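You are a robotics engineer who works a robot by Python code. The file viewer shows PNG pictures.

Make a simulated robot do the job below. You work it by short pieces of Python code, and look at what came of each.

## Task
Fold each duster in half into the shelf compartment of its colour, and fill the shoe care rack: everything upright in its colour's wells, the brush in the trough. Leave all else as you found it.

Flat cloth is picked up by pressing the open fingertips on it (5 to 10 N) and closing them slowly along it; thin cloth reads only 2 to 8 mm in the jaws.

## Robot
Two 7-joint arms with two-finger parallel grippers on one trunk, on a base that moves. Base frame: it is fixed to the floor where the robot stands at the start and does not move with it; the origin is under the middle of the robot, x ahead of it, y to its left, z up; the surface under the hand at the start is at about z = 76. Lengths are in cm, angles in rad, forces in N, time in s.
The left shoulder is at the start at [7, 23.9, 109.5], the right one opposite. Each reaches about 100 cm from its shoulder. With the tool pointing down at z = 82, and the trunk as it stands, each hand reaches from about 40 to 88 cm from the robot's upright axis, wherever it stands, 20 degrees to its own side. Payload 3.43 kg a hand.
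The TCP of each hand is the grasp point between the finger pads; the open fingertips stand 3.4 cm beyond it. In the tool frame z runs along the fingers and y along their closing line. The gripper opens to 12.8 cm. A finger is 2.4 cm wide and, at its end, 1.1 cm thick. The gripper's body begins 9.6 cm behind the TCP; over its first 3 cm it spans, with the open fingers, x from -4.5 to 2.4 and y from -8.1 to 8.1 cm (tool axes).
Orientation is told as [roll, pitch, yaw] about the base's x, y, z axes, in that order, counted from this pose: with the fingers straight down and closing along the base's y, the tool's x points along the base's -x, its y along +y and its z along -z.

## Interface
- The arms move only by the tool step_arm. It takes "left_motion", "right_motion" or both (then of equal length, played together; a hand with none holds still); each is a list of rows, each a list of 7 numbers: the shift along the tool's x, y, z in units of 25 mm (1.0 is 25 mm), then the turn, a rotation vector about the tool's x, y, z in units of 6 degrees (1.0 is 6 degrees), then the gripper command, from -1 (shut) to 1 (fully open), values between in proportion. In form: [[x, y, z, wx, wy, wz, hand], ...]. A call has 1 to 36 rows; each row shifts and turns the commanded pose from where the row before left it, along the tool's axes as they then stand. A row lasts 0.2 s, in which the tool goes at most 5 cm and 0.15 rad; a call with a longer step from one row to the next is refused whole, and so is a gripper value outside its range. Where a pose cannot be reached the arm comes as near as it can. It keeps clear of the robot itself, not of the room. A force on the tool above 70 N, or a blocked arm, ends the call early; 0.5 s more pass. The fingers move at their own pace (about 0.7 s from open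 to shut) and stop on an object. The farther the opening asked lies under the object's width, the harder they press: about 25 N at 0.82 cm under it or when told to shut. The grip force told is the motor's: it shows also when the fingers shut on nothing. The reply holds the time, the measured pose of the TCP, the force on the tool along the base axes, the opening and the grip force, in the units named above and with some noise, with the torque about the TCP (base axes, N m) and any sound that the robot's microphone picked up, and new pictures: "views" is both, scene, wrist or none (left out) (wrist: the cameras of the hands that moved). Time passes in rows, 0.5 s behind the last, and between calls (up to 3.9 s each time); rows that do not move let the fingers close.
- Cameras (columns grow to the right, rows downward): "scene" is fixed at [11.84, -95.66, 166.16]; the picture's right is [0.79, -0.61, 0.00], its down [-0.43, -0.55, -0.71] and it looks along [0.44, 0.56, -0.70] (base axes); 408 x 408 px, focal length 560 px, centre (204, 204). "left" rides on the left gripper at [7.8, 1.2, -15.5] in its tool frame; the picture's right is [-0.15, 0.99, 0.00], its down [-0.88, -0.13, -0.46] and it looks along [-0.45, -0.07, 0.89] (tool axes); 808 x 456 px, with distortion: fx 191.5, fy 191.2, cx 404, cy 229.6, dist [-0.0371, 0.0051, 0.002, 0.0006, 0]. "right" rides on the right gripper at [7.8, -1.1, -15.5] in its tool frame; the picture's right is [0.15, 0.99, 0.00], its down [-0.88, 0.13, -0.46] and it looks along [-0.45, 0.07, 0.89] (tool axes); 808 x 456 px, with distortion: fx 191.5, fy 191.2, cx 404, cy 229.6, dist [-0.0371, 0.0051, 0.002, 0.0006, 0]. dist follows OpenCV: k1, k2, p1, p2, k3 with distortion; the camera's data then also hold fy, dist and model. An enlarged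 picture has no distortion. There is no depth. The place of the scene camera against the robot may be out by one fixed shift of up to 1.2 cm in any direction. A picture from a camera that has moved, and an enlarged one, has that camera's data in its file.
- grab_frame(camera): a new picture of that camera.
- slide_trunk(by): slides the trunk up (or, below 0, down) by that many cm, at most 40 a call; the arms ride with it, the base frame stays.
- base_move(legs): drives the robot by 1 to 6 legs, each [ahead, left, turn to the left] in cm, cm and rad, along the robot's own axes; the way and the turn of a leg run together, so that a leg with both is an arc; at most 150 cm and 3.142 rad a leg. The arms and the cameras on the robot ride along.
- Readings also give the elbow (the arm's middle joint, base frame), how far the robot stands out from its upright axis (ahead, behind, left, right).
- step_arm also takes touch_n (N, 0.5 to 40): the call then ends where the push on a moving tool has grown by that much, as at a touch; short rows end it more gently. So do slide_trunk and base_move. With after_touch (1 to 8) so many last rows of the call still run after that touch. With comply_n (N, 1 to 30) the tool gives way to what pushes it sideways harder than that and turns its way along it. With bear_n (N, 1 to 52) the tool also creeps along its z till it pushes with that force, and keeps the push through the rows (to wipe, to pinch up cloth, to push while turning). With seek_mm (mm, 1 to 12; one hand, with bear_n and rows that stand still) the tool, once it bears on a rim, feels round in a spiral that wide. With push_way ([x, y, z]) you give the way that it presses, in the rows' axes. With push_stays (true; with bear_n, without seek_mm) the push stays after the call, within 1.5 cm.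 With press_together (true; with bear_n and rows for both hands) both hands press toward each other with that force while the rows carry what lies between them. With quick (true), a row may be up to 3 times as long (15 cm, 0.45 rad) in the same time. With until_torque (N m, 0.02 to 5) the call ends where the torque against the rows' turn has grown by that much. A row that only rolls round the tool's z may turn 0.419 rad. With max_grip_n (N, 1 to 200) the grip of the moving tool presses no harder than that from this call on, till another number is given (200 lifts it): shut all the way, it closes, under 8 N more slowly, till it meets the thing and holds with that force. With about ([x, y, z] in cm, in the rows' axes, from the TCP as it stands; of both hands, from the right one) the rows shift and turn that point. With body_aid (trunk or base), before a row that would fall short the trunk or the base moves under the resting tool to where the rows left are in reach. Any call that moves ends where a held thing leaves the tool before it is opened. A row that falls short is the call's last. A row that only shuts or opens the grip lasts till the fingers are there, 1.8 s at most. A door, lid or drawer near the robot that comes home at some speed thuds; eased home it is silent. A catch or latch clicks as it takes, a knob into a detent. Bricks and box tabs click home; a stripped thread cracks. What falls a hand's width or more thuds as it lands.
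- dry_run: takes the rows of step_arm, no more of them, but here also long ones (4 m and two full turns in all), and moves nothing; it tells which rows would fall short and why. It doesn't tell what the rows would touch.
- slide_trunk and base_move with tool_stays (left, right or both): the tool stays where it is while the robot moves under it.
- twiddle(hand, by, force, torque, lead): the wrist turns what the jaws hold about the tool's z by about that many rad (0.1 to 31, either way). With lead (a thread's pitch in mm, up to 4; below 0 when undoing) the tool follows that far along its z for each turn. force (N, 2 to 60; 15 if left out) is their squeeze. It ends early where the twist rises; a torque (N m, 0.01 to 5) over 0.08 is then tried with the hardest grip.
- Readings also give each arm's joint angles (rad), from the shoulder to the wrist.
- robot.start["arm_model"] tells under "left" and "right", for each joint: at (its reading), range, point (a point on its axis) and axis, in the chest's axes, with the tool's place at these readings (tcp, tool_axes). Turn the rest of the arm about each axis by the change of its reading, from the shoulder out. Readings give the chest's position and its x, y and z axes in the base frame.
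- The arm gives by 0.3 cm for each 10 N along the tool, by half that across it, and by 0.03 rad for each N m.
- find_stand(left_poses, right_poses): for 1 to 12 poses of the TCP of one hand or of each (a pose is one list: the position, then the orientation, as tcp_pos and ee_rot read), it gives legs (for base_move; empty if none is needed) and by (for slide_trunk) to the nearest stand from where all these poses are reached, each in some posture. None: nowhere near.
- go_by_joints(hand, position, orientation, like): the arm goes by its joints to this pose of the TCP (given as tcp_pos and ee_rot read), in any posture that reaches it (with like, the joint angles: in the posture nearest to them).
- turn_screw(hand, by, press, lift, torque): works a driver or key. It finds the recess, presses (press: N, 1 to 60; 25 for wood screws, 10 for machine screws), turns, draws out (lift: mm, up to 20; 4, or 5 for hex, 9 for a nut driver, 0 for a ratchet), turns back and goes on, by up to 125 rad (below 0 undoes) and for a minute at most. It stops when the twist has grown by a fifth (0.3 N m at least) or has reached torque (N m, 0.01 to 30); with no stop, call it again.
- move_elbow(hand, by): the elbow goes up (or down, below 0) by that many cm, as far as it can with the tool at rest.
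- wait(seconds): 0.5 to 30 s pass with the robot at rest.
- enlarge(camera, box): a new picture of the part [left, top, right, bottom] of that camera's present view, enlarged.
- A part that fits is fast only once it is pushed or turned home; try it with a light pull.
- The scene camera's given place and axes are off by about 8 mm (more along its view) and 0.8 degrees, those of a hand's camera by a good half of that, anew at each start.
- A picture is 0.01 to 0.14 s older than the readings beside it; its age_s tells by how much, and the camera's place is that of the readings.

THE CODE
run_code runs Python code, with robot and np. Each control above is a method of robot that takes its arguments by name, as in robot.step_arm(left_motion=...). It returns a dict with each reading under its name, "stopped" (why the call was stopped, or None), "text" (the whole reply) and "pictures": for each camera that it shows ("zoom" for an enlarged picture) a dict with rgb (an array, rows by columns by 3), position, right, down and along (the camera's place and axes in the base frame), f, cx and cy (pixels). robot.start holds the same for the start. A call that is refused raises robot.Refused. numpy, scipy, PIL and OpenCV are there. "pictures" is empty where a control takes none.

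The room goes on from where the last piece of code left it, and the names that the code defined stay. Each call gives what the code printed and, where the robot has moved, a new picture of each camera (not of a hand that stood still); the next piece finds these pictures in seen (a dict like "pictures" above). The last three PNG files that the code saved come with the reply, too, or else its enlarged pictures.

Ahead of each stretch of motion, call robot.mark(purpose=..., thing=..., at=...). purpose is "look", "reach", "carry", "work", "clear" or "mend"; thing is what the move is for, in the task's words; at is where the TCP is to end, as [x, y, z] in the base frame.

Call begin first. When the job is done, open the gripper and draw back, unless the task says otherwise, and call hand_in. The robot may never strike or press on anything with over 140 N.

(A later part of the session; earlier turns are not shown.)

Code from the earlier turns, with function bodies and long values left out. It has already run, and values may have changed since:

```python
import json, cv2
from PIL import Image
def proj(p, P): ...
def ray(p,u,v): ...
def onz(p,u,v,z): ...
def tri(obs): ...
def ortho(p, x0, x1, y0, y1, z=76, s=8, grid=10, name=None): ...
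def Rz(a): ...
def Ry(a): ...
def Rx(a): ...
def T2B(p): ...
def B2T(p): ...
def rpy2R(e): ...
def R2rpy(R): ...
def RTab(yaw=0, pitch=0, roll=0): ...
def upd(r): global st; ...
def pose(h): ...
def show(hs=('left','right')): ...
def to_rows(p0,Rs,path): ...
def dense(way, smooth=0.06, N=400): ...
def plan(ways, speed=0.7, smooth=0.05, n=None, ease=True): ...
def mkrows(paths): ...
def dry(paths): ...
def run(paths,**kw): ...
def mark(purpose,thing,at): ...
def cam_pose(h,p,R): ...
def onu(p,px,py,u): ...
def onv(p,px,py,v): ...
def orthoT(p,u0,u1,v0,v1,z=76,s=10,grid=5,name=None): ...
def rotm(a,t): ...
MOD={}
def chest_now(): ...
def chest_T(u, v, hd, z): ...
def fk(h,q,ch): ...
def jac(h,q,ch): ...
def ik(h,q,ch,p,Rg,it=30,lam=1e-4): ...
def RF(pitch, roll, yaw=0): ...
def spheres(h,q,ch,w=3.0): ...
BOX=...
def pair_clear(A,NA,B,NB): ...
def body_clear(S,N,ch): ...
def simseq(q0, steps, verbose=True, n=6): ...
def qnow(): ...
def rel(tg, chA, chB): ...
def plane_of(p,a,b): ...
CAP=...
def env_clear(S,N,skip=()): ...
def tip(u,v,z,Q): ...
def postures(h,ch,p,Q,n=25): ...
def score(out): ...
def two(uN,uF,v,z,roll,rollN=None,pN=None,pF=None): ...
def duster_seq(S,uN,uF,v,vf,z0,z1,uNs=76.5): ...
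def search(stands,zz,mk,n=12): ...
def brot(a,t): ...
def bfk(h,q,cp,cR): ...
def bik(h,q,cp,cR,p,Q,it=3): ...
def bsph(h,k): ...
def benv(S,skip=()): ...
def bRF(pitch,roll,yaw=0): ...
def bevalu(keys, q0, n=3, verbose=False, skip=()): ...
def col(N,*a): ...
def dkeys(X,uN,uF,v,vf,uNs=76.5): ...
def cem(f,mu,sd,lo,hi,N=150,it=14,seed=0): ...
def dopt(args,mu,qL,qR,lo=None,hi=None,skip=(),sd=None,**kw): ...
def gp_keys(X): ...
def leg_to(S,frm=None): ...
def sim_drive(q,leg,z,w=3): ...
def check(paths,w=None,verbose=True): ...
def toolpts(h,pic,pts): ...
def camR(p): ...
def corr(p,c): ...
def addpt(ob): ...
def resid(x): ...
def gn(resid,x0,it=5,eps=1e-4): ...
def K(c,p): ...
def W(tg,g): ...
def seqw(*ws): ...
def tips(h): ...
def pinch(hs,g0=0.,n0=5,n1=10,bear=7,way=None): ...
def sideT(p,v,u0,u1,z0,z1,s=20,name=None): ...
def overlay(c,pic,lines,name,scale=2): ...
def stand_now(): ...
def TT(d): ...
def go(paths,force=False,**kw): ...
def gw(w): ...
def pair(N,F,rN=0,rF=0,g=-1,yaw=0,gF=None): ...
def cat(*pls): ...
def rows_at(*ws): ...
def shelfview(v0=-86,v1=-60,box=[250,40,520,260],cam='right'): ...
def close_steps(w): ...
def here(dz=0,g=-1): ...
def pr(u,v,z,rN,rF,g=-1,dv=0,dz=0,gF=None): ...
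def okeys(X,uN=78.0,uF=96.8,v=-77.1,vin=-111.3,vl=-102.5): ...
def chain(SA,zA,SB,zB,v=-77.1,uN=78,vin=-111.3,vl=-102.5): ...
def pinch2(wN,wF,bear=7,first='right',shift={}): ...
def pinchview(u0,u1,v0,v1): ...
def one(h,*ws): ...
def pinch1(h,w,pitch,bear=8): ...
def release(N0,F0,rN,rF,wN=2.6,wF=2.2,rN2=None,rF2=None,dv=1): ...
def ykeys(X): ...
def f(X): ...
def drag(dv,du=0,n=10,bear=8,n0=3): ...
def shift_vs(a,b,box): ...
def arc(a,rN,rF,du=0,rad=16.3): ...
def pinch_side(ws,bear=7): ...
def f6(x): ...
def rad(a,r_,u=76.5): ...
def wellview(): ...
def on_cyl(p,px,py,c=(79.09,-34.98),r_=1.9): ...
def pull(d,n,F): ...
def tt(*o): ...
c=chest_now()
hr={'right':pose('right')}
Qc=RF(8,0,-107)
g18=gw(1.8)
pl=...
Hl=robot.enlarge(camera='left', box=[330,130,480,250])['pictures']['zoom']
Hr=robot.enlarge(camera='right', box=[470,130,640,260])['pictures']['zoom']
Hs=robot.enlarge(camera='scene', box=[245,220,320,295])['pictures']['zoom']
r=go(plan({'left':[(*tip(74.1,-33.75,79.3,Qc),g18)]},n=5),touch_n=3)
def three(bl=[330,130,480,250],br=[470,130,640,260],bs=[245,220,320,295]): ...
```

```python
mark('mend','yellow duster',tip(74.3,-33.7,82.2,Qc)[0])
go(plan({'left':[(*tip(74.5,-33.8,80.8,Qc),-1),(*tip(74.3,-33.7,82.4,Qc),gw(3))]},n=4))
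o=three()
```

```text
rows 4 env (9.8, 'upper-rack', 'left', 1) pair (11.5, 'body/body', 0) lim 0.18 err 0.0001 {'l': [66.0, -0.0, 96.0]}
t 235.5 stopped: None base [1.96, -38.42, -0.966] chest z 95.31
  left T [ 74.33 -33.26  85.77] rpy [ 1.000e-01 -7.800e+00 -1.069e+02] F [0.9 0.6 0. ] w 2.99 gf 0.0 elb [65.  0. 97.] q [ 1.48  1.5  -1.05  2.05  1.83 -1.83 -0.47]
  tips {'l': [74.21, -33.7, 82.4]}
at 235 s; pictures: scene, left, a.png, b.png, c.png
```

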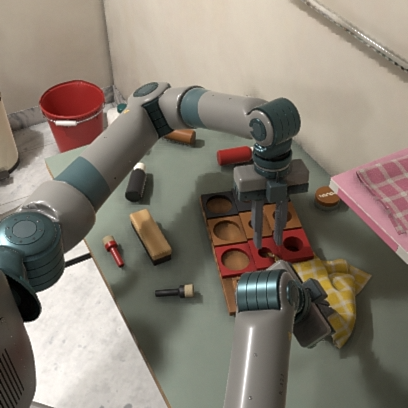

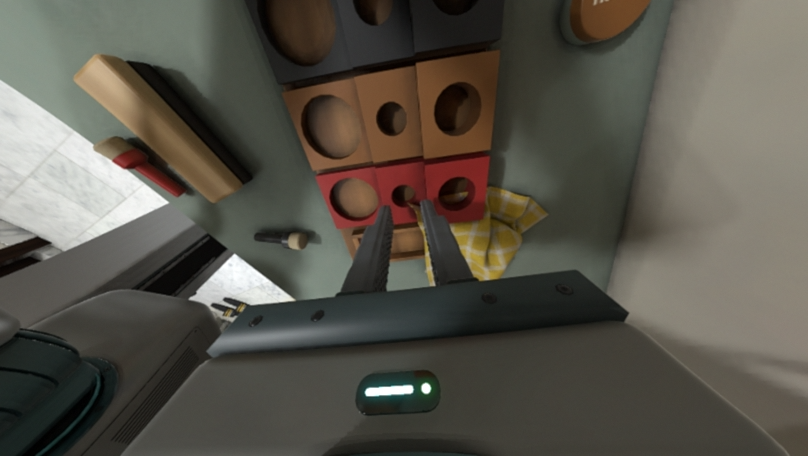

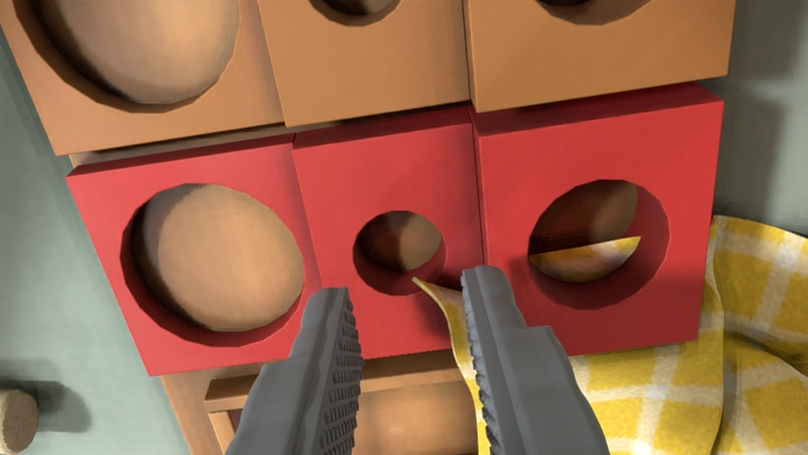

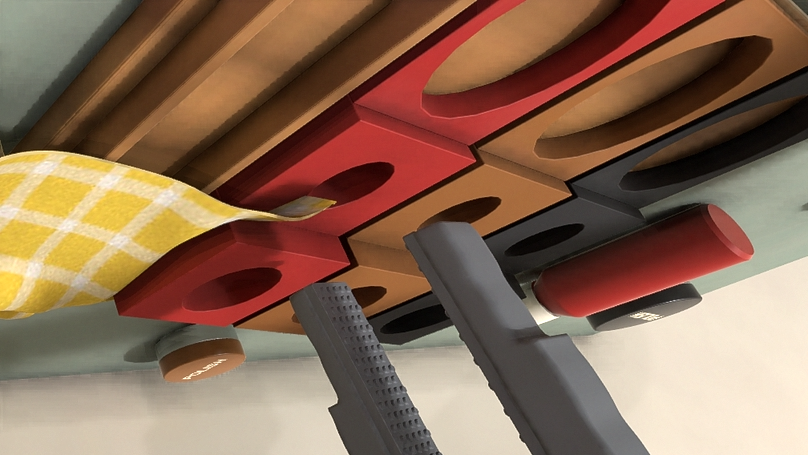

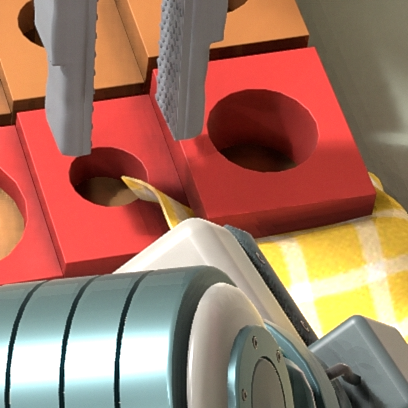

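```python
Hl=robot.enlarge(camera='left', box=[410,150,590,290])['pictures']['zoom']
Hs=robot.enlarge(camera='scene', box=[270,230,390,350])['pictures']['zoom']
Hr=robot.enlarge(camera='right', box=[340,120,540,260])['pictures']['zoom']
Image.fromarray(np.hstack([orthoT(K('left',Hl),68,100,-62,-28,z=76.2,s=20),orthoT(K('scene',Hs),68,100,-62,-28,z=76.2,s=20)])).save('a.png')
Image.fromarray(np.hstack([Hl['rgb'],cv2.resize(Hs['rgb'],(455,455))])).resize((1894,682),Image.LANCZOS).save('b.png'); Image.fromarray(np.clip(Hr['rgb']*1.4,0,255).astype(np.uint8)).save('c.png')
```

```text
at 235 s; pictures: a.png, b.png, c.png
```

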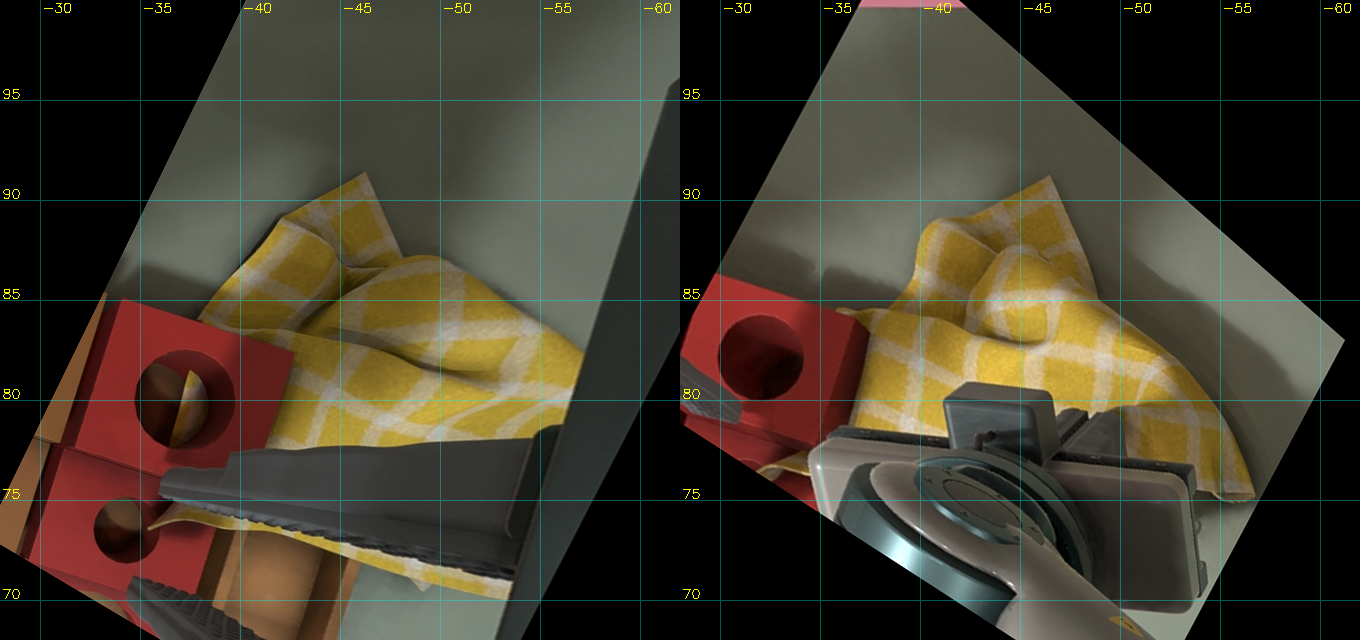

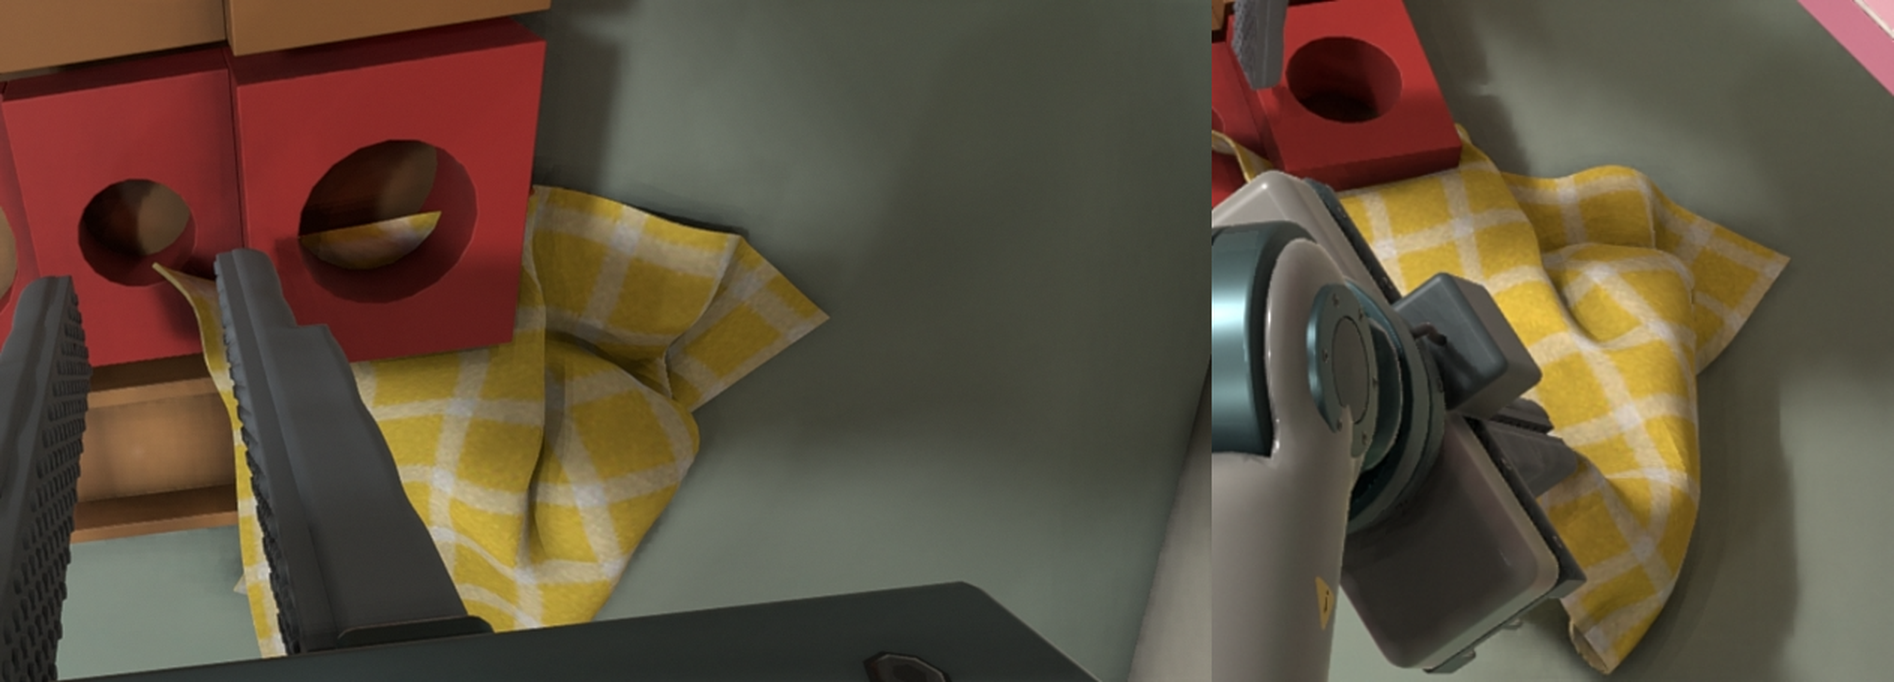

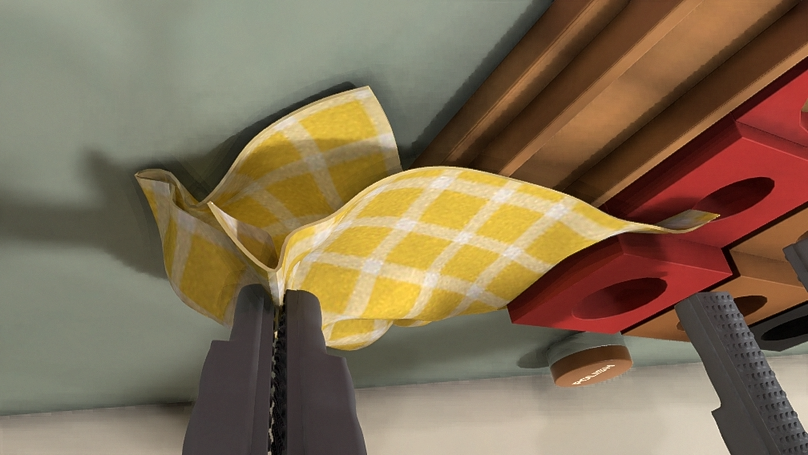

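```python
import inspect
show()
Ls=robot.grab_frame(camera='left')['pictures']['left']; Rs=robot.grab_frame(camera='right')['pictures']['right']; Ss=robot.grab_frame(camera='scene')['pictures']['scene']
Image.fromarray(Ls['rgb']).resize((1616,912),Image.LANCZOS).save('a.png')
Image.fromarray(Rs['rgb']).resize((1616,912),Image.LANCZOS).save('b.png')
Image.fromarray(Ss['rgb']).resize((1020,1020),Image.LANCZOS).save('c.png')
print(BOX.keys() if isinstance(BOX,dict) else BOX); print(CAP)
```

```text
t 235.5 stopped: None base [1.96, -38.42, -0.966] chest z 95.31
  left T [ 74.33 -33.26  85.77] rpy [ 1.000e-01 -7.800e+00 -1.069e+02] F [0.9 0.6 0. ] w 2.99 gf 0.0 elb [65.  0. 97.] q [ 1.48  1.5  -1.05  2.05  1.83 -1.83 -0.47]
  right T [ 72.1  -52.88  85.98] rpy [ 15.8 -38.2  -9.8] F [ 0.2 -0.3 -0.1] w 0.22 gf 23.9 elb [ 34. -81.  98.] q [ 1.63 -0.19 -1.4   1.51  1.17 -1.17  1.04]
dict_keys(['table', 'shelf', 'upper', 'rwall', 'bwall', 'shirts', 'rack'])
{'strut1': ([103, -49.7, 98.5], [85, -49.7, 110.5], 0.7), 'strut2': ([103, -49.7, 134.7], [85, -49.7, 146.7], 0.7), 'strut3': ([103, -114, 134.7], [85, -114, 146.7], 0.7), 'rail': ([96.1, -45.8, 118], [96.1, 16, 118], 1.0)}
at 235 s; pictures: a.png, b.png, c.png
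```

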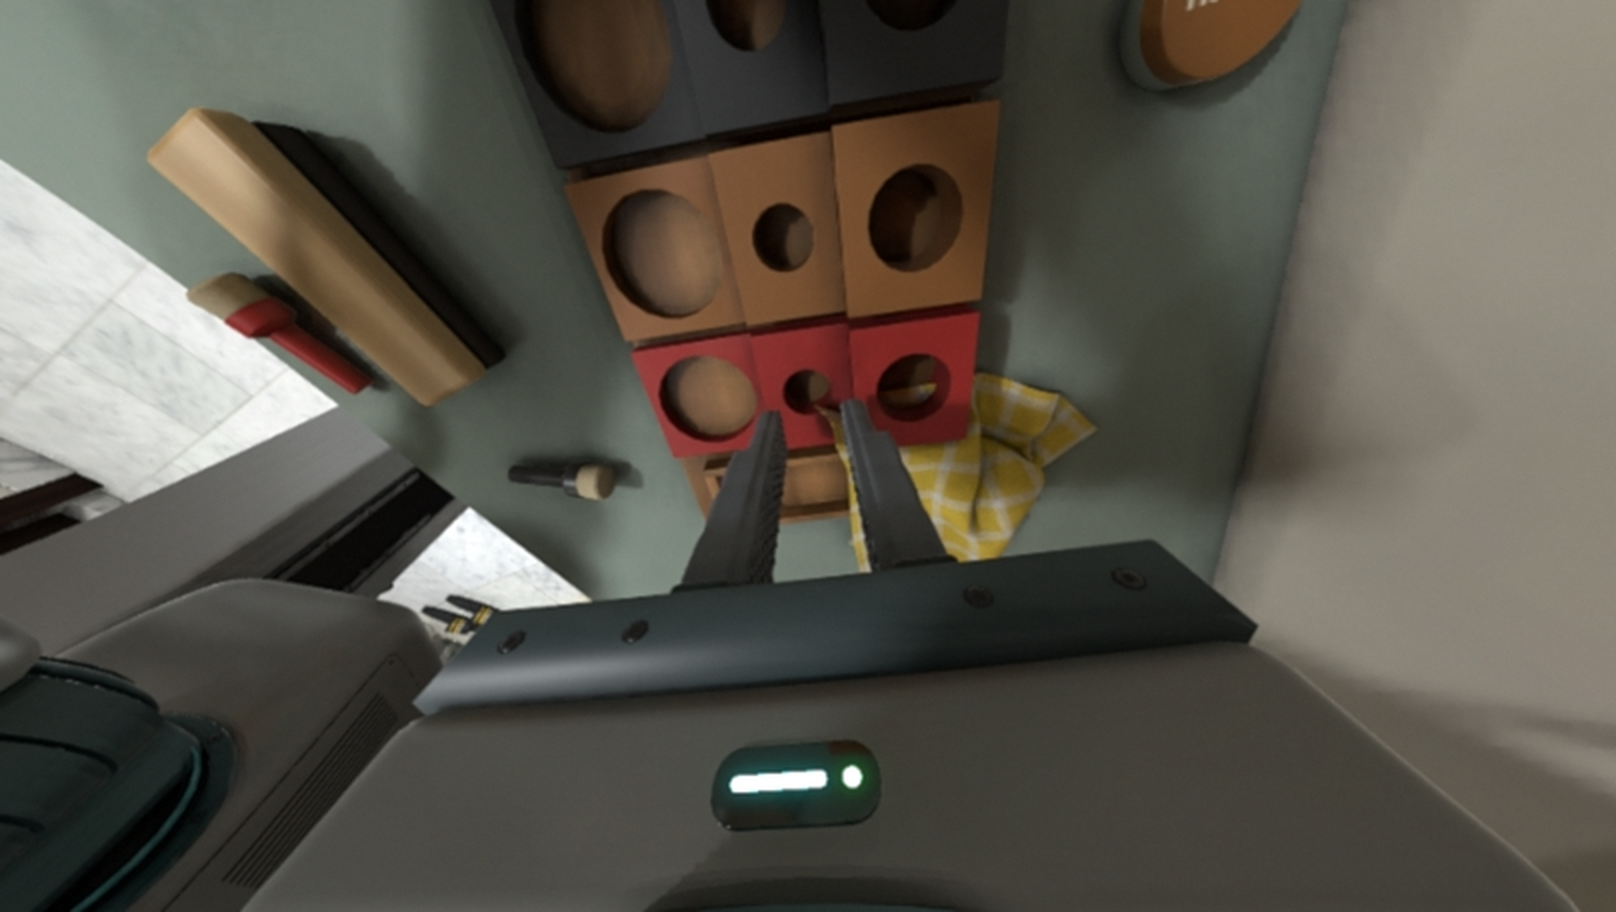

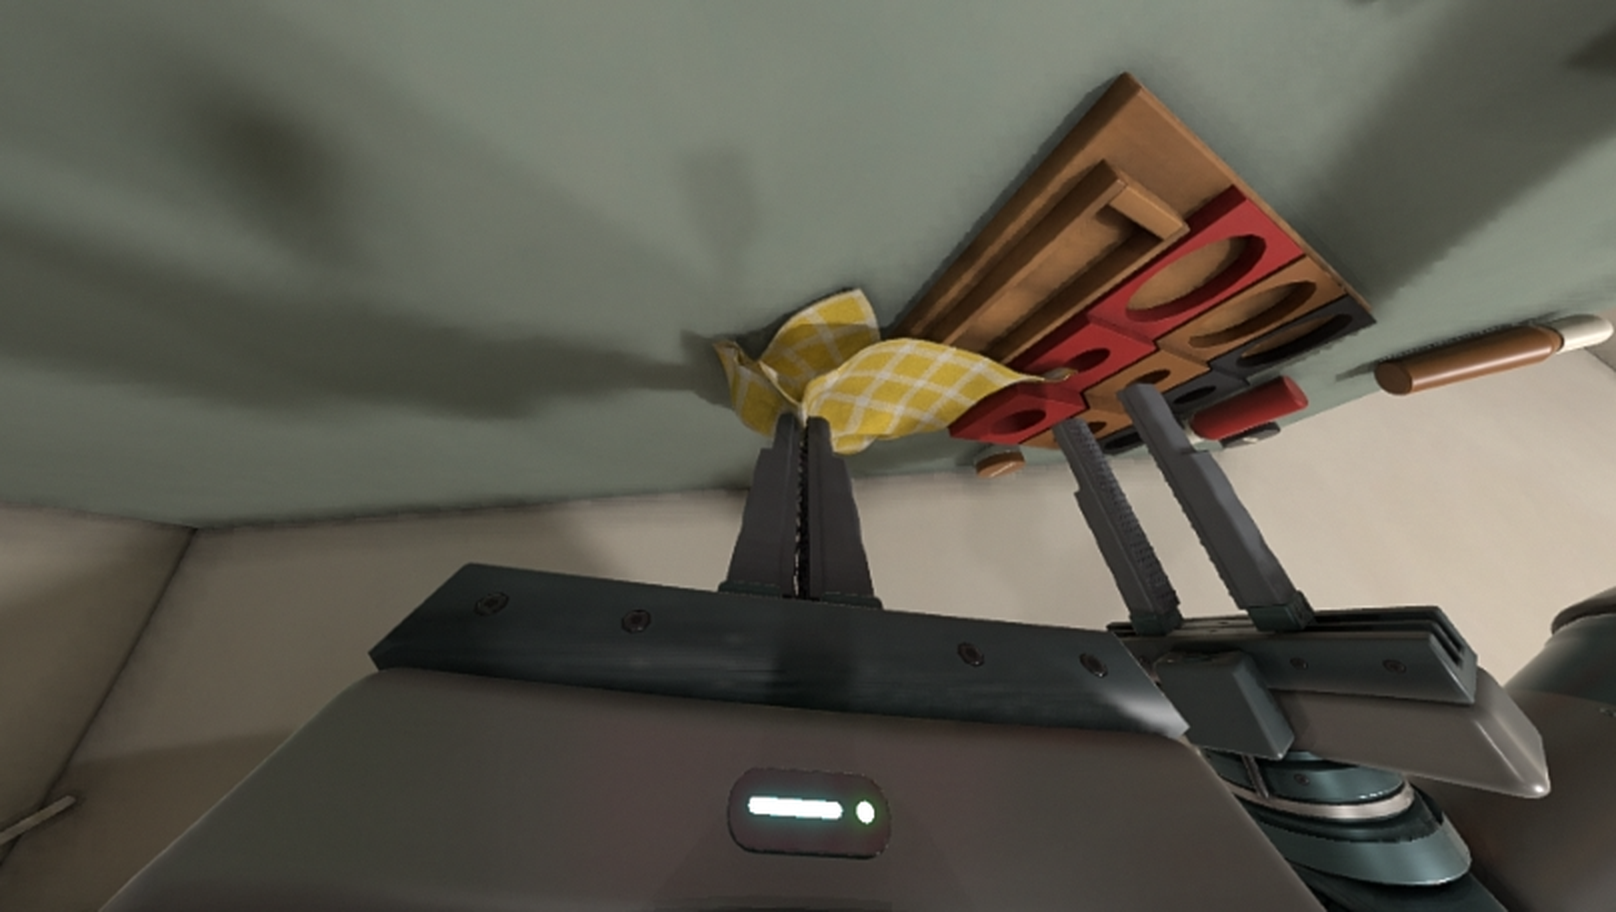

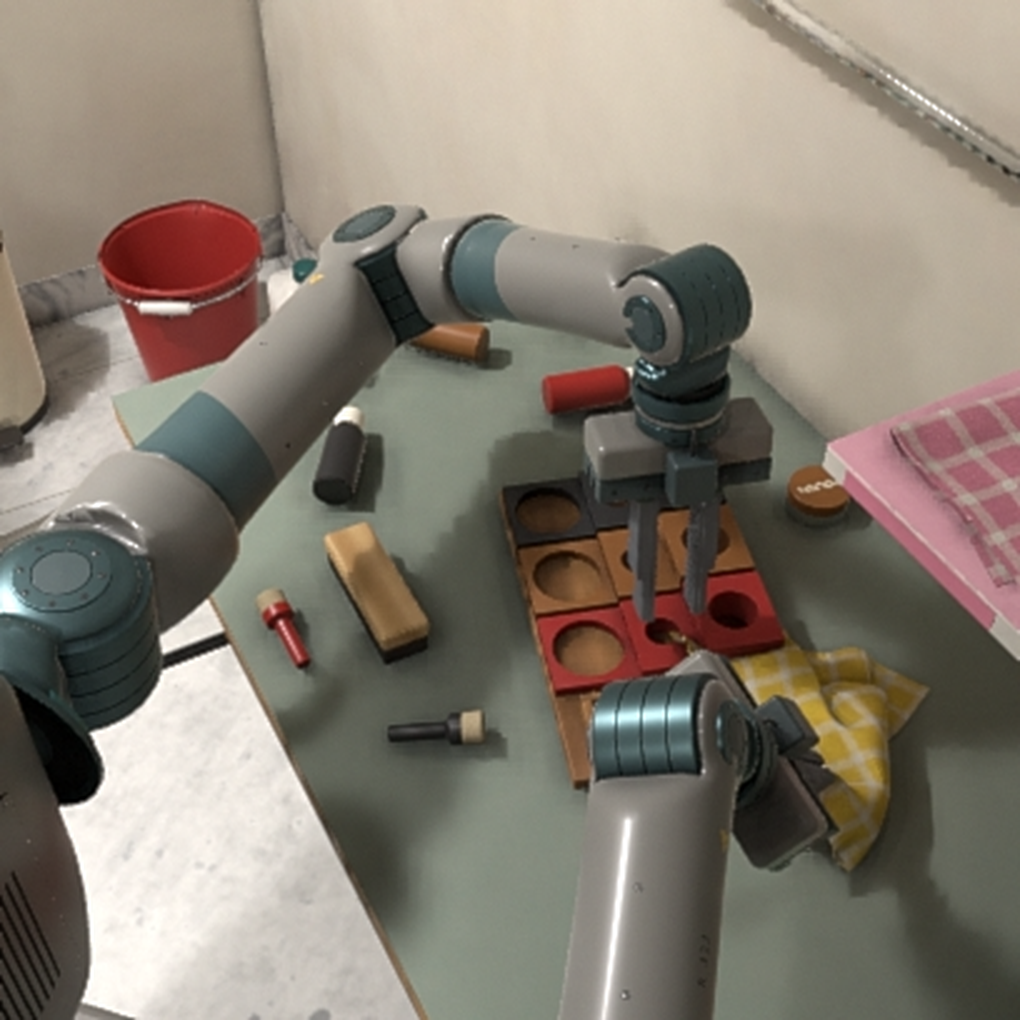

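```python
Z=three(bl=[385,165,565,285],br=[410,140,590,260],bs=[255,215,385,345])
```

```text
at 235 s; pictures: a.png, b.png, c.png
```

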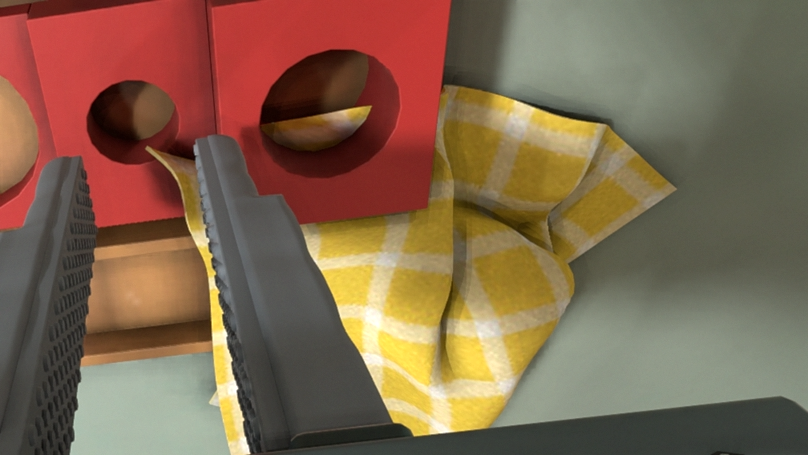

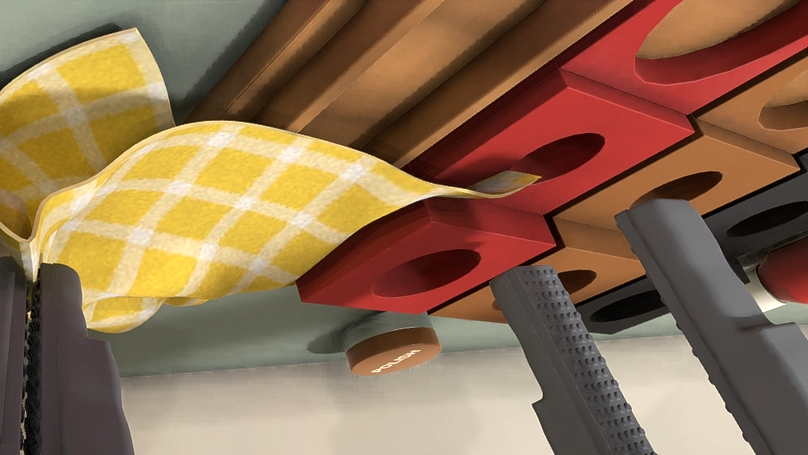

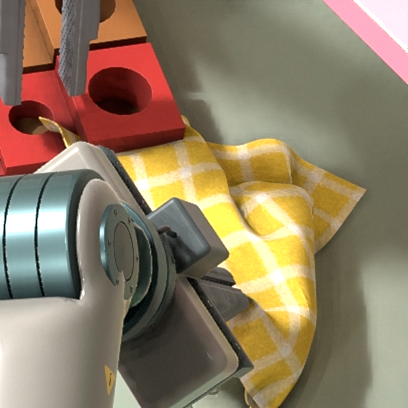

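```python
ZL=K('left',Z[0]); ZR=K('right',Z[1]); ZS=K('scene',Z[2])
o1=orthoT(ZL,72,97,-58,-30,76.3,32,2,'a.png')
o2=orthoT(ZS,72,97,-58,-30,76.3,32,2,'b.png')
print('far-left corner',tt((ZL,676,188),(ZS,366,189)))
print('wrinkle at hem',tt((ZL,606,124),(ZS,283,140)))
print('near-left corner',tt((ZL,146,148),(ZS,38,118),(ZR,542,177)))
print('hem at back',tt((ZL,447,86),(ZS,186,117)))
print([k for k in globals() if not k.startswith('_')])
```

```text
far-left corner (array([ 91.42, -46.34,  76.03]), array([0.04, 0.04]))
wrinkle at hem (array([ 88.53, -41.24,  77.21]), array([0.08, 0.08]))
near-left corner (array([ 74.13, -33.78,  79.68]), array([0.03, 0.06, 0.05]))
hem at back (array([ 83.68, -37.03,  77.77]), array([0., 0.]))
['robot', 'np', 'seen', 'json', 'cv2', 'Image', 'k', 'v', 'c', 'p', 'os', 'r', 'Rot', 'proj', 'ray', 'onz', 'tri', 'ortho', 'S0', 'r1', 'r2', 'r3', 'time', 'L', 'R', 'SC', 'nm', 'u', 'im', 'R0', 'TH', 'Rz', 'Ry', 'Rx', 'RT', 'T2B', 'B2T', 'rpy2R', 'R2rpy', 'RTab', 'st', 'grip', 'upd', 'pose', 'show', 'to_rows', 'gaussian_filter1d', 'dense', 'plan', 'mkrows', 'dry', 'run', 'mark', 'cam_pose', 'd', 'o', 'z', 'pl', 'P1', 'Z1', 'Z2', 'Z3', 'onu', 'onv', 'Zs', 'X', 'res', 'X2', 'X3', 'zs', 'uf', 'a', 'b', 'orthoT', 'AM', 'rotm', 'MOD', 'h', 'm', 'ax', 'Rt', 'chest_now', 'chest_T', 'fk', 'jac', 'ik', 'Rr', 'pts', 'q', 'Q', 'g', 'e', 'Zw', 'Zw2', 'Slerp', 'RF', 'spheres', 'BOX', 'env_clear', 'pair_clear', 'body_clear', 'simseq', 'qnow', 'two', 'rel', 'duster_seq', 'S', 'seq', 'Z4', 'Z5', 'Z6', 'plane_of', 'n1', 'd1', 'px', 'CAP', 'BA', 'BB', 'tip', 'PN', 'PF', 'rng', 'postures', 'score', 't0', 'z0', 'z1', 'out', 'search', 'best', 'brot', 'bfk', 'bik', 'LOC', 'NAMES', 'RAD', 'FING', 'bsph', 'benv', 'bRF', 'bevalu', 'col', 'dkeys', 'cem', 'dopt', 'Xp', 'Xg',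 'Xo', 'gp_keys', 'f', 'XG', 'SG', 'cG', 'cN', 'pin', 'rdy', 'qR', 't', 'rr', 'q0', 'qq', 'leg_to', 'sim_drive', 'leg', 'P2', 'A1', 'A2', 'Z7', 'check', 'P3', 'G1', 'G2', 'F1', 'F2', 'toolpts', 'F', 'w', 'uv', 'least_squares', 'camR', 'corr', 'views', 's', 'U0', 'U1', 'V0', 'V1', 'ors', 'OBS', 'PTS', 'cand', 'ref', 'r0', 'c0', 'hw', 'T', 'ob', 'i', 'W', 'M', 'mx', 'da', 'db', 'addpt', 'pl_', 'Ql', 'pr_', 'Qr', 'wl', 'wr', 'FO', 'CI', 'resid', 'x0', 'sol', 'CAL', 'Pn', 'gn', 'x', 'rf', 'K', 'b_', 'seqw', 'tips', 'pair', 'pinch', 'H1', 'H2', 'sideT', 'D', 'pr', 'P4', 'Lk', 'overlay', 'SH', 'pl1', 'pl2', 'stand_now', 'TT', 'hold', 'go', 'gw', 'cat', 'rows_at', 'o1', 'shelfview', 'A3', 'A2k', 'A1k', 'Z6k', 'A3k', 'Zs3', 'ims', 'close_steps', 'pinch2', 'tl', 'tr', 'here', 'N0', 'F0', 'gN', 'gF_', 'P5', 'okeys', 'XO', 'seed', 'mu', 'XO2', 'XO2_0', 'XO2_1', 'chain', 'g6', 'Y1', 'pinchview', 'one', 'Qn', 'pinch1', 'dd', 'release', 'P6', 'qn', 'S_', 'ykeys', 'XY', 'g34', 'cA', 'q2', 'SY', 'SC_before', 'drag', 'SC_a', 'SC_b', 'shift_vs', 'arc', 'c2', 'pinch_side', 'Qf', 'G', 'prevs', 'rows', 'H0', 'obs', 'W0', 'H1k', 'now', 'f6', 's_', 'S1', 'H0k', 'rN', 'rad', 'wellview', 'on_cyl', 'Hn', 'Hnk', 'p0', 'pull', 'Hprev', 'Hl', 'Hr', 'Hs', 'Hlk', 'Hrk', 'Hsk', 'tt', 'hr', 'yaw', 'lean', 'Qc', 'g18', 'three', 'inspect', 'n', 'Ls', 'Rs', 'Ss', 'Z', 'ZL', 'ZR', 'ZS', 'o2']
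at 235 s; pictures: a.png, b.png
```

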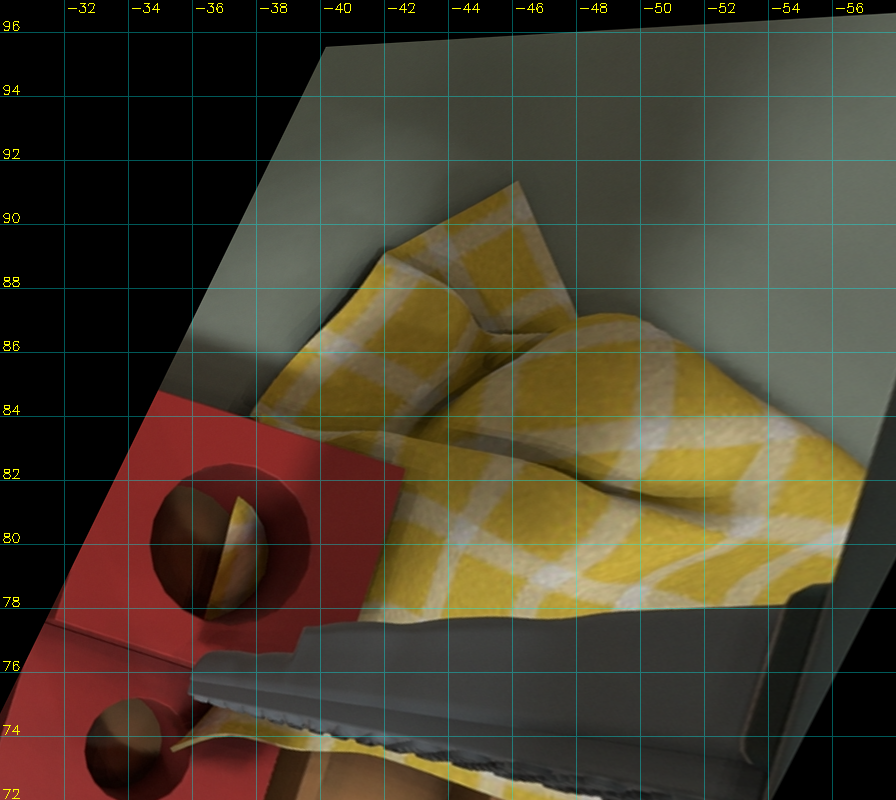

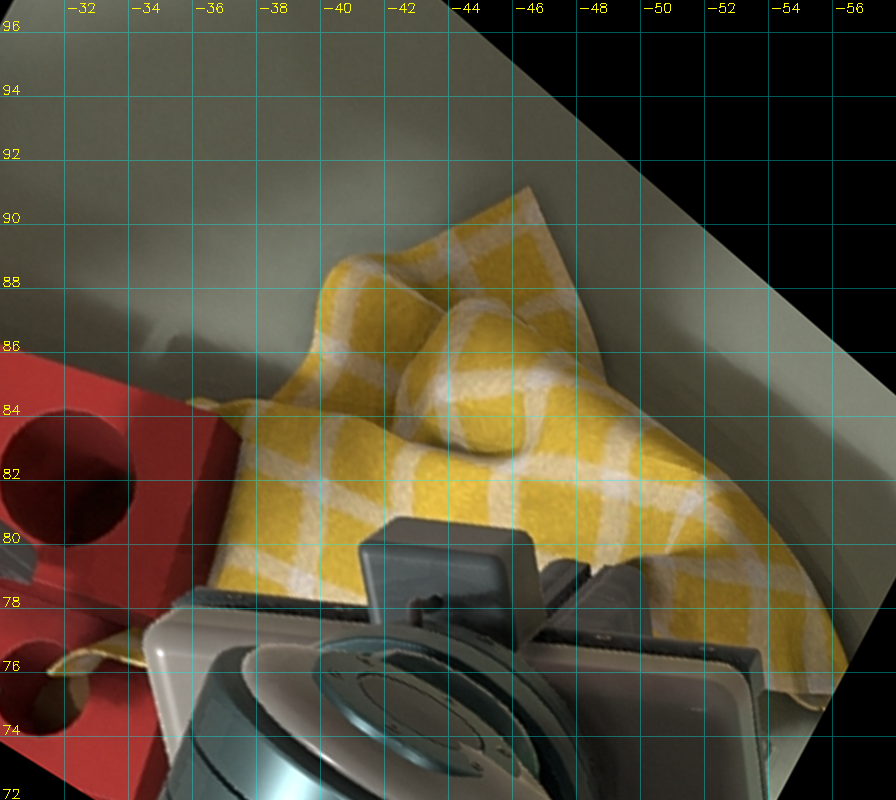

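```python
ZR2=K('right',robot.enlarge(camera='right',box=[430,20,700,230])['pictures']['zoom'])
ZL2=K('left',robot.enlarge(camera='left',box=[240,0,520,270])['pictures']['zoom'])
orthoT(ZR2,56,86,-54,-24,78.5,30,2,'a.png'); orthoT(ZR2,56,86,-54,-24,77.2,30,2,'b.png'); orthoT(ZL2,58,90,-46,-12,78.5,28,2,'c.png')
print(BOX)
```

```text
{'table': ([43.3, -117, 72], [104, 22, 76]), 'shelf': ([72.3, -116, 110], [104, -48.3, 112.3]), 'upper': ([72, -116, 146], [104, -48, 149]), 'rwall': ([-200, -140, 0], [200, -114.3, 300]), 'bwall': ([102.6, -200, 0], [130, 200, 300]), 'shirts': ([48, -116, 76], [70, -96, 83]), 'rack': ([64, -43, 76], [90, -10, 81.5])}
at 235 s; pictures: a.png, b.png, c.png
```

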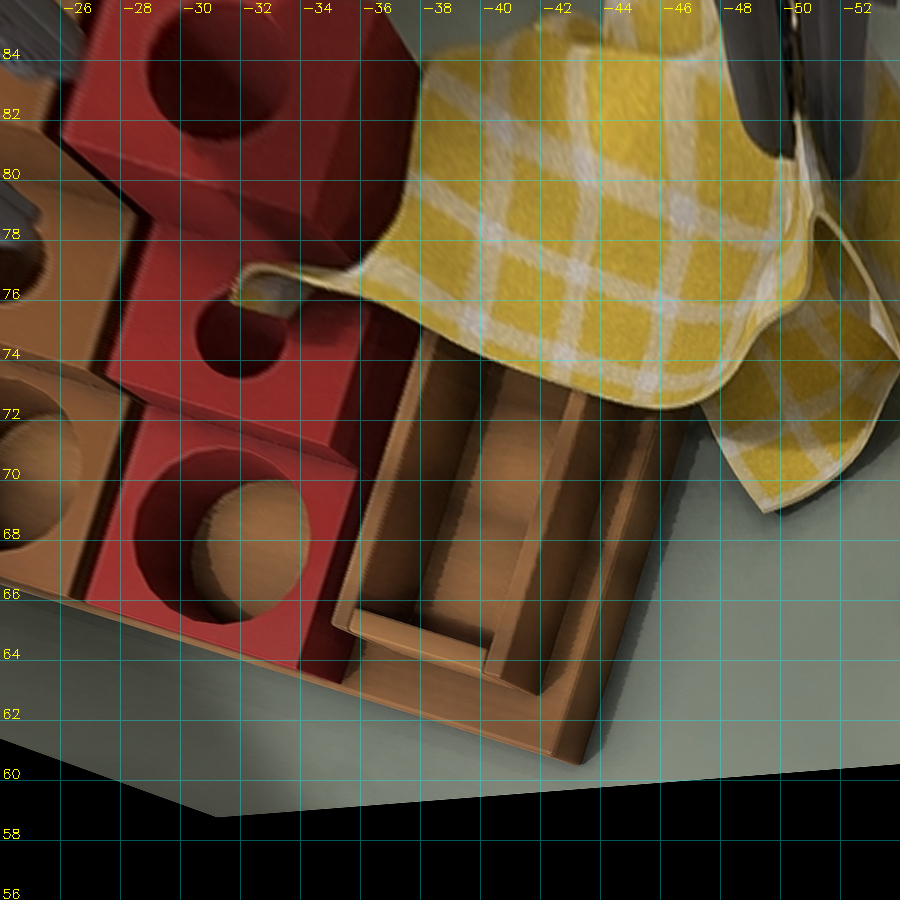

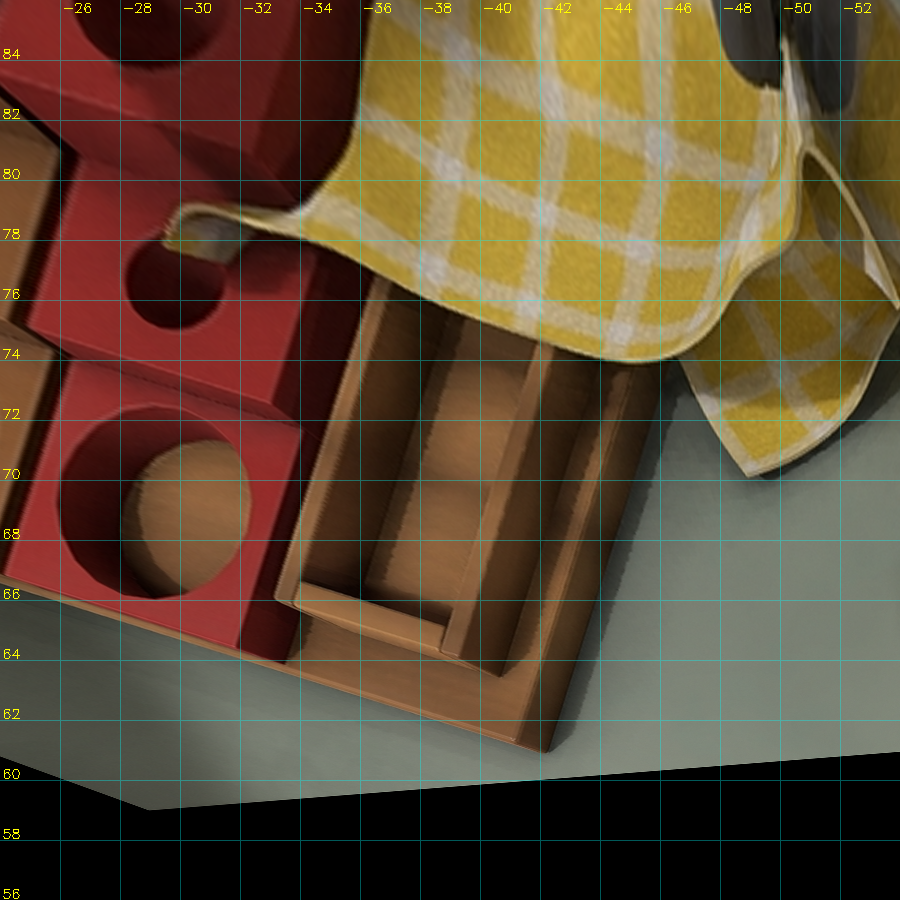

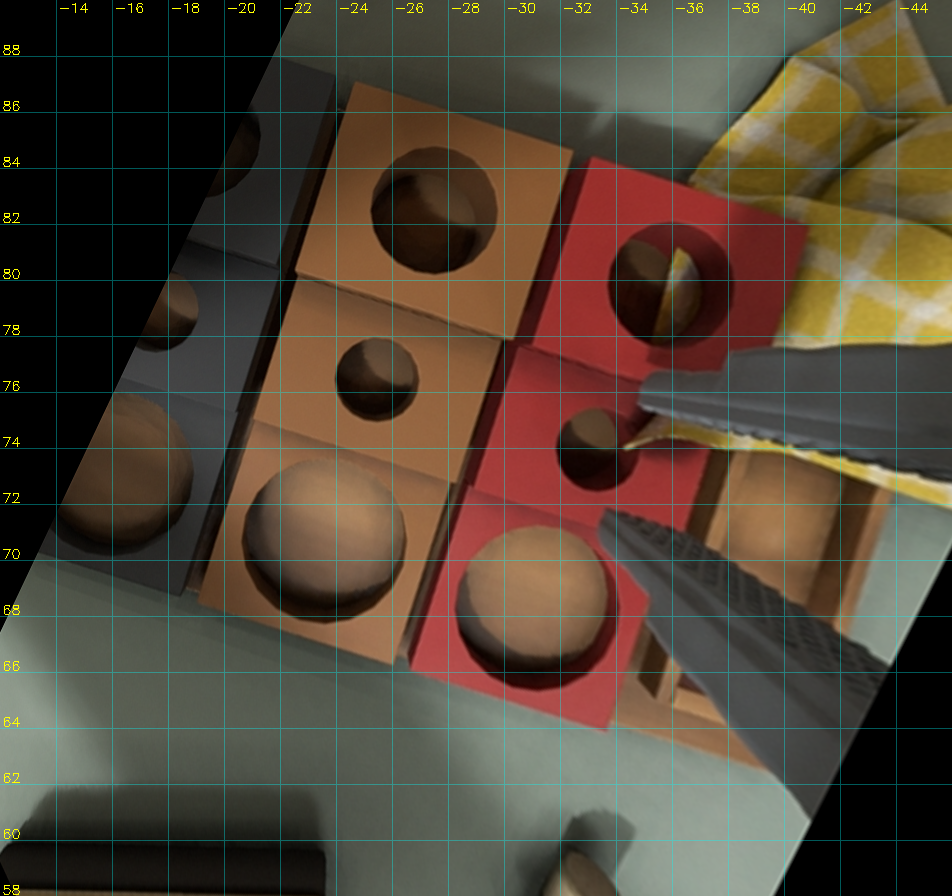

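```python
yw=-141; axj=np.array([0.63,-0.777]); inw=np.array([-0.777,-0.63]); ridge=np.array([88.5,-41.2])
cen=ridge+0.95*axj+1.3*inw; print(cen)
for pit in(8,14,20):
    Qw=RF(pit,0,yw); Qr_=RF(39,-12)
    W=[{'left':(*tip(79,-36,84.5,RF(9,0,-118)),gw(3.6)),'right':(*tip(73.8,-51.7,82,Qr_),-1)},
       {'left':(*tip(cen[0]-.5,cen[1]+.5,82.5,Qw),gw(4.6)),'right':(*tip(73.5,-51,80,Qr_),-1)},
       {'left':(*tip(cen[0],cen[1],78.6,Qw),gw(4.6)),'right':(*tip(73.3,-50.6,79,Qr_),-1)}]
    pl=plan(seqw(*W),speed=.5); check(pl)
    q=check(plan(seqw(*W,{'left':(*tip(83,-39,86,Qw),-1),'right':W[-1]['right']},{'left':(*tip(79.5,-39,91,Qw),-1),'right':W[-1]['right']}),speed=.5)); print(q['left'].round(2))
```

```text
[ 88.0884  -42.75715]
rows 12 env (2.2, 'cam-bwall', 'left', 11) pair (11.9, 'body/body', 0) lim 0.04 err 0.0001 {'l': [73.0, -14.0, 94.0], 'r': [34.0, -80.0, 96.0]}
rows 18 env (2.6, 'cam-bwall', 'left', 9) pair (11.9, 'body/body', 0) lim 0.00 err 0.0001 {'l': [71.0, -9.0, 101.0], 'r': [34.0, -80.0, 96.0]}
[ 1.9   1.23 -1.38  1.66  1.88 -2.01 -1.12]
rows 12 env (0.8, 'cam-bwall', 'left', 10) pair (11.9, 'body/body', 0) lim 0.05 err 0.0001 {'l': [73.0, -14.0, 94.0], 'r': [34.0, -80.0, 96.0]}
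rows 18 env (1.2, 'cam-bwall', 'left', 9) pair (11.9, 'body/body', 0) lim 0.00 err 0.0001 {'l': [71.0, -9.0, 100.0], 'r': [34.0, -80.0, 96.0]}
[ 1.82  1.24 -1.28  1.6   1.93 -2.01 -1.15]
rows 13 env (-0.6, 'cam-bwall', 'left', 12) pair (11.9, 'body/body', 0) lim 0.06 err 0.0001 {'l': [73.0, -14.0, 94.0], 'r': [34.0, -80.0, 96.0]}
rows 19 env (-0.2, 'cam-bwall', 'left', 10) pair (11.9, 'body/body', 0) lim 0.00 err 0.0002 {'l': [71.0, -9.0, 99.0], 'r': [34.0, -80.0, 96.0]}
[ 1.73  1.25 -1.18  1.54  1.98 -2.01 -1.18]
at 235 s; pictures: none, as the robot has not moved
```

```python
print(MOD['left']['rng'])
for yw in(-115,-125,-135,50):
  for pit in(-16,-8,0,8):
    Qw=RF(pit if yw<0 else -pit,0,yw); cen=np.array([88.2,-42.6])
    W=[{'left':(*tip(cen[0]-.5,cen[1]+.5,83,Qw),gw(4.6))},{'left':(*tip(cen[0],cen[1],76.2,Qw),gw(4.6))},{'left':(*tip(84,-40,85,RF(-10,-8,yw) if yw<0 else Qw),-1)},{'left':(*tip(79.5,-39,90,RF(-10,-12,yw) if yw<0 else Qw),-1)}]
    print(yw,pit,end=' '); q=check(plan(seqw(*W),speed=.7)); print('    ',q['left'].round(2))
```

```text
[[-1.15192  2.96706]
 [-0.40143  2.56563]
 [-2.56563  2.56563]
 [ 0.03491  2.51327]
 [-2.86234  2.86234]
 [-2.00713  2.00713]
 [-3.00197  3.00197]]
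-115 -16 rows 14 env (-3.5, 'wrist-strut1', 'left', 5) pair (8.3, 'body/body', 11) lim 0.00 err 0.0002 {'l': [71.0, -10.0, 103.0]}
     [ 2.    1.21 -1.51  1.96  1.62 -2.01 -0.49]
-115 -8 rows 14 env (-2.0, 'wrist-shelf', 'left', 5) pair (8.3, 'body/body', 11) lim 0.00 err 0.0001 {'l': [71.0, -10.0, 103.0]}
     [ 2.    1.21 -1.51  1.96  1.62 -2.01 -0.49]
-115 0 rows 14 env (0.3, 'wrist-shelf', 'left', 10) pair (8.3, 'body/body', 11) lim 0.00 err 0.0001 {'l': [71.0, -10.0, 103.0]}
     [ 2.    1.21 -1.51  1.96  1.62 -2.01 -0.49]
-115 8 rows 14 env (0.4, 'wrist-shelf', 'left', 10) pair (8.3, 'body/body', 11) lim 0.00 err 0.0000 {'l': [71.0, -10.0, 103.0]}
     [ 2.    1.21 -1.51  1.96  1.62 -2.01 -0.49]
-125 -16 rows 14 env (-3.2, 'wrist-shelf', 'left', 5) pair (8.7, 'body/body', 12) lim 0.00 err 0.0001 {'l': [71.0, -9.0, 101.0]}
     [ 1.92  1.23 -1.39  1.98  1.6  -2.01 -0.67]
-125 -8 rows 14 env (-1.7, 'wrist-shelf', 'left', 5) pair (8.7, 'body/body', 12) lim 0.00 err 0.0000 {'l': [71.0, -9.0, 101.0]}
     [ 1.92  1.23 -1.39  1.98  1.6  -2.01 -0.67]
-125 0 rows 14 env (0.9, 'wrist-shelf', 'left', 5) pair (8.7, 'body/body', 12) lim 0.00 err 0.0000 {'l': [71.0, -9.0, 101.0]}
     [ 1.92  1.23 -1.39  1.98  1.6  -2.01 -0.67]
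-125 8 rows 14 env (1.3, 'wrist-shelf', 'left', 10) pair (8.7, 'body/body', 12) lim 0.00 err 0.0000 {'l': [71.0, -9.0, 101.0]}
     [ 1.92  1.23 -1.39  1.98  1.6  -2.01 -0.67]
-135 -16 rows 15 env (-2.7, 'wrist-shelf', 'left', 6) pair (8.9, 'body/body', 13) lim 0.00 err 0.0000 {'l': [71.0, -9.0, 100.0]}
     [ 1.82  1.25 -1.26  1.99  1.59 -2.01 -0.85]
-135 -8 rows 15 env (-1.3, 'wrist-shelf', 'left', 6) pair (8.9, 'body/body', 13) lim 0.00 err 0.0000 {'l': [71.0, -9.0, 100.0]}
     [ 1.82  1.25 -1.26  1.99  1.59 -2.01 -0.85]
-135 0 rows 14 env (1.0, 'wrist-shelf', 'left', 5) pair (8.9, 'body/body', 12) lim 0.00 err 0.0000 {'l': [71.0, -9.0, 100.0]}
     [ 1.82  1.25 -1.26  1.99  1.59 -2.01 -0.85]
-135 8 rows 14 env (2.3, 'wrist-shelf', 'left', 10) pair (8.9, 'body/body', 12) lim 0.00 err 0.0000 {'l': [71.0, -9.0, 100.0]}
     [ 1.82  1.25 -1.26  1.99  1.59 -2.01 -0.85]
50 -16 rows 35 env (-2.9, 'wrist-shelf', 'left', 31) pair (4.0, 'cam/body', 21) lim 0.00 err 0.0001 {'l': [71.0, -12.0, 107.0]}
     [ 2.19  1.11 -1.81  1.85  1.71 -2.01  2.34]
50 -8 rows 35 env (-1.3, 'wrist-shelf', 'left', 26) pair (6.6, 'cam/body', 21) lim 0.00 err 0.0001 {'l': [71.0, -11.0, 105.0]}
     [ 2.08  1.17 -1.65  1.8   1.75 -2.01  2.3 ]
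50 0 rows 35 env (0.6, 'cam-shelf', 'left', 33) pair (7.5, 'body/body', 9) lim 0.00 err 0.0002 {'l': [71.0, -10.0, 102.0]}
     [ 1.95  1.21 -1.46  1.75  1.8  -2.01  2.26]
50 8 rows 35 env (2.6, 'cam-shelf', 'left', 32) pair (8.2, 'body/body', 8) lim 0.00 err 0.0002 {'l': [71.0, -9.0, 100.0]}
     [ 1.79  1.24 -1.24  1.69  1.84 -2.01  2.22]
at 235 s; pictures: none, as the robot has not moved
```

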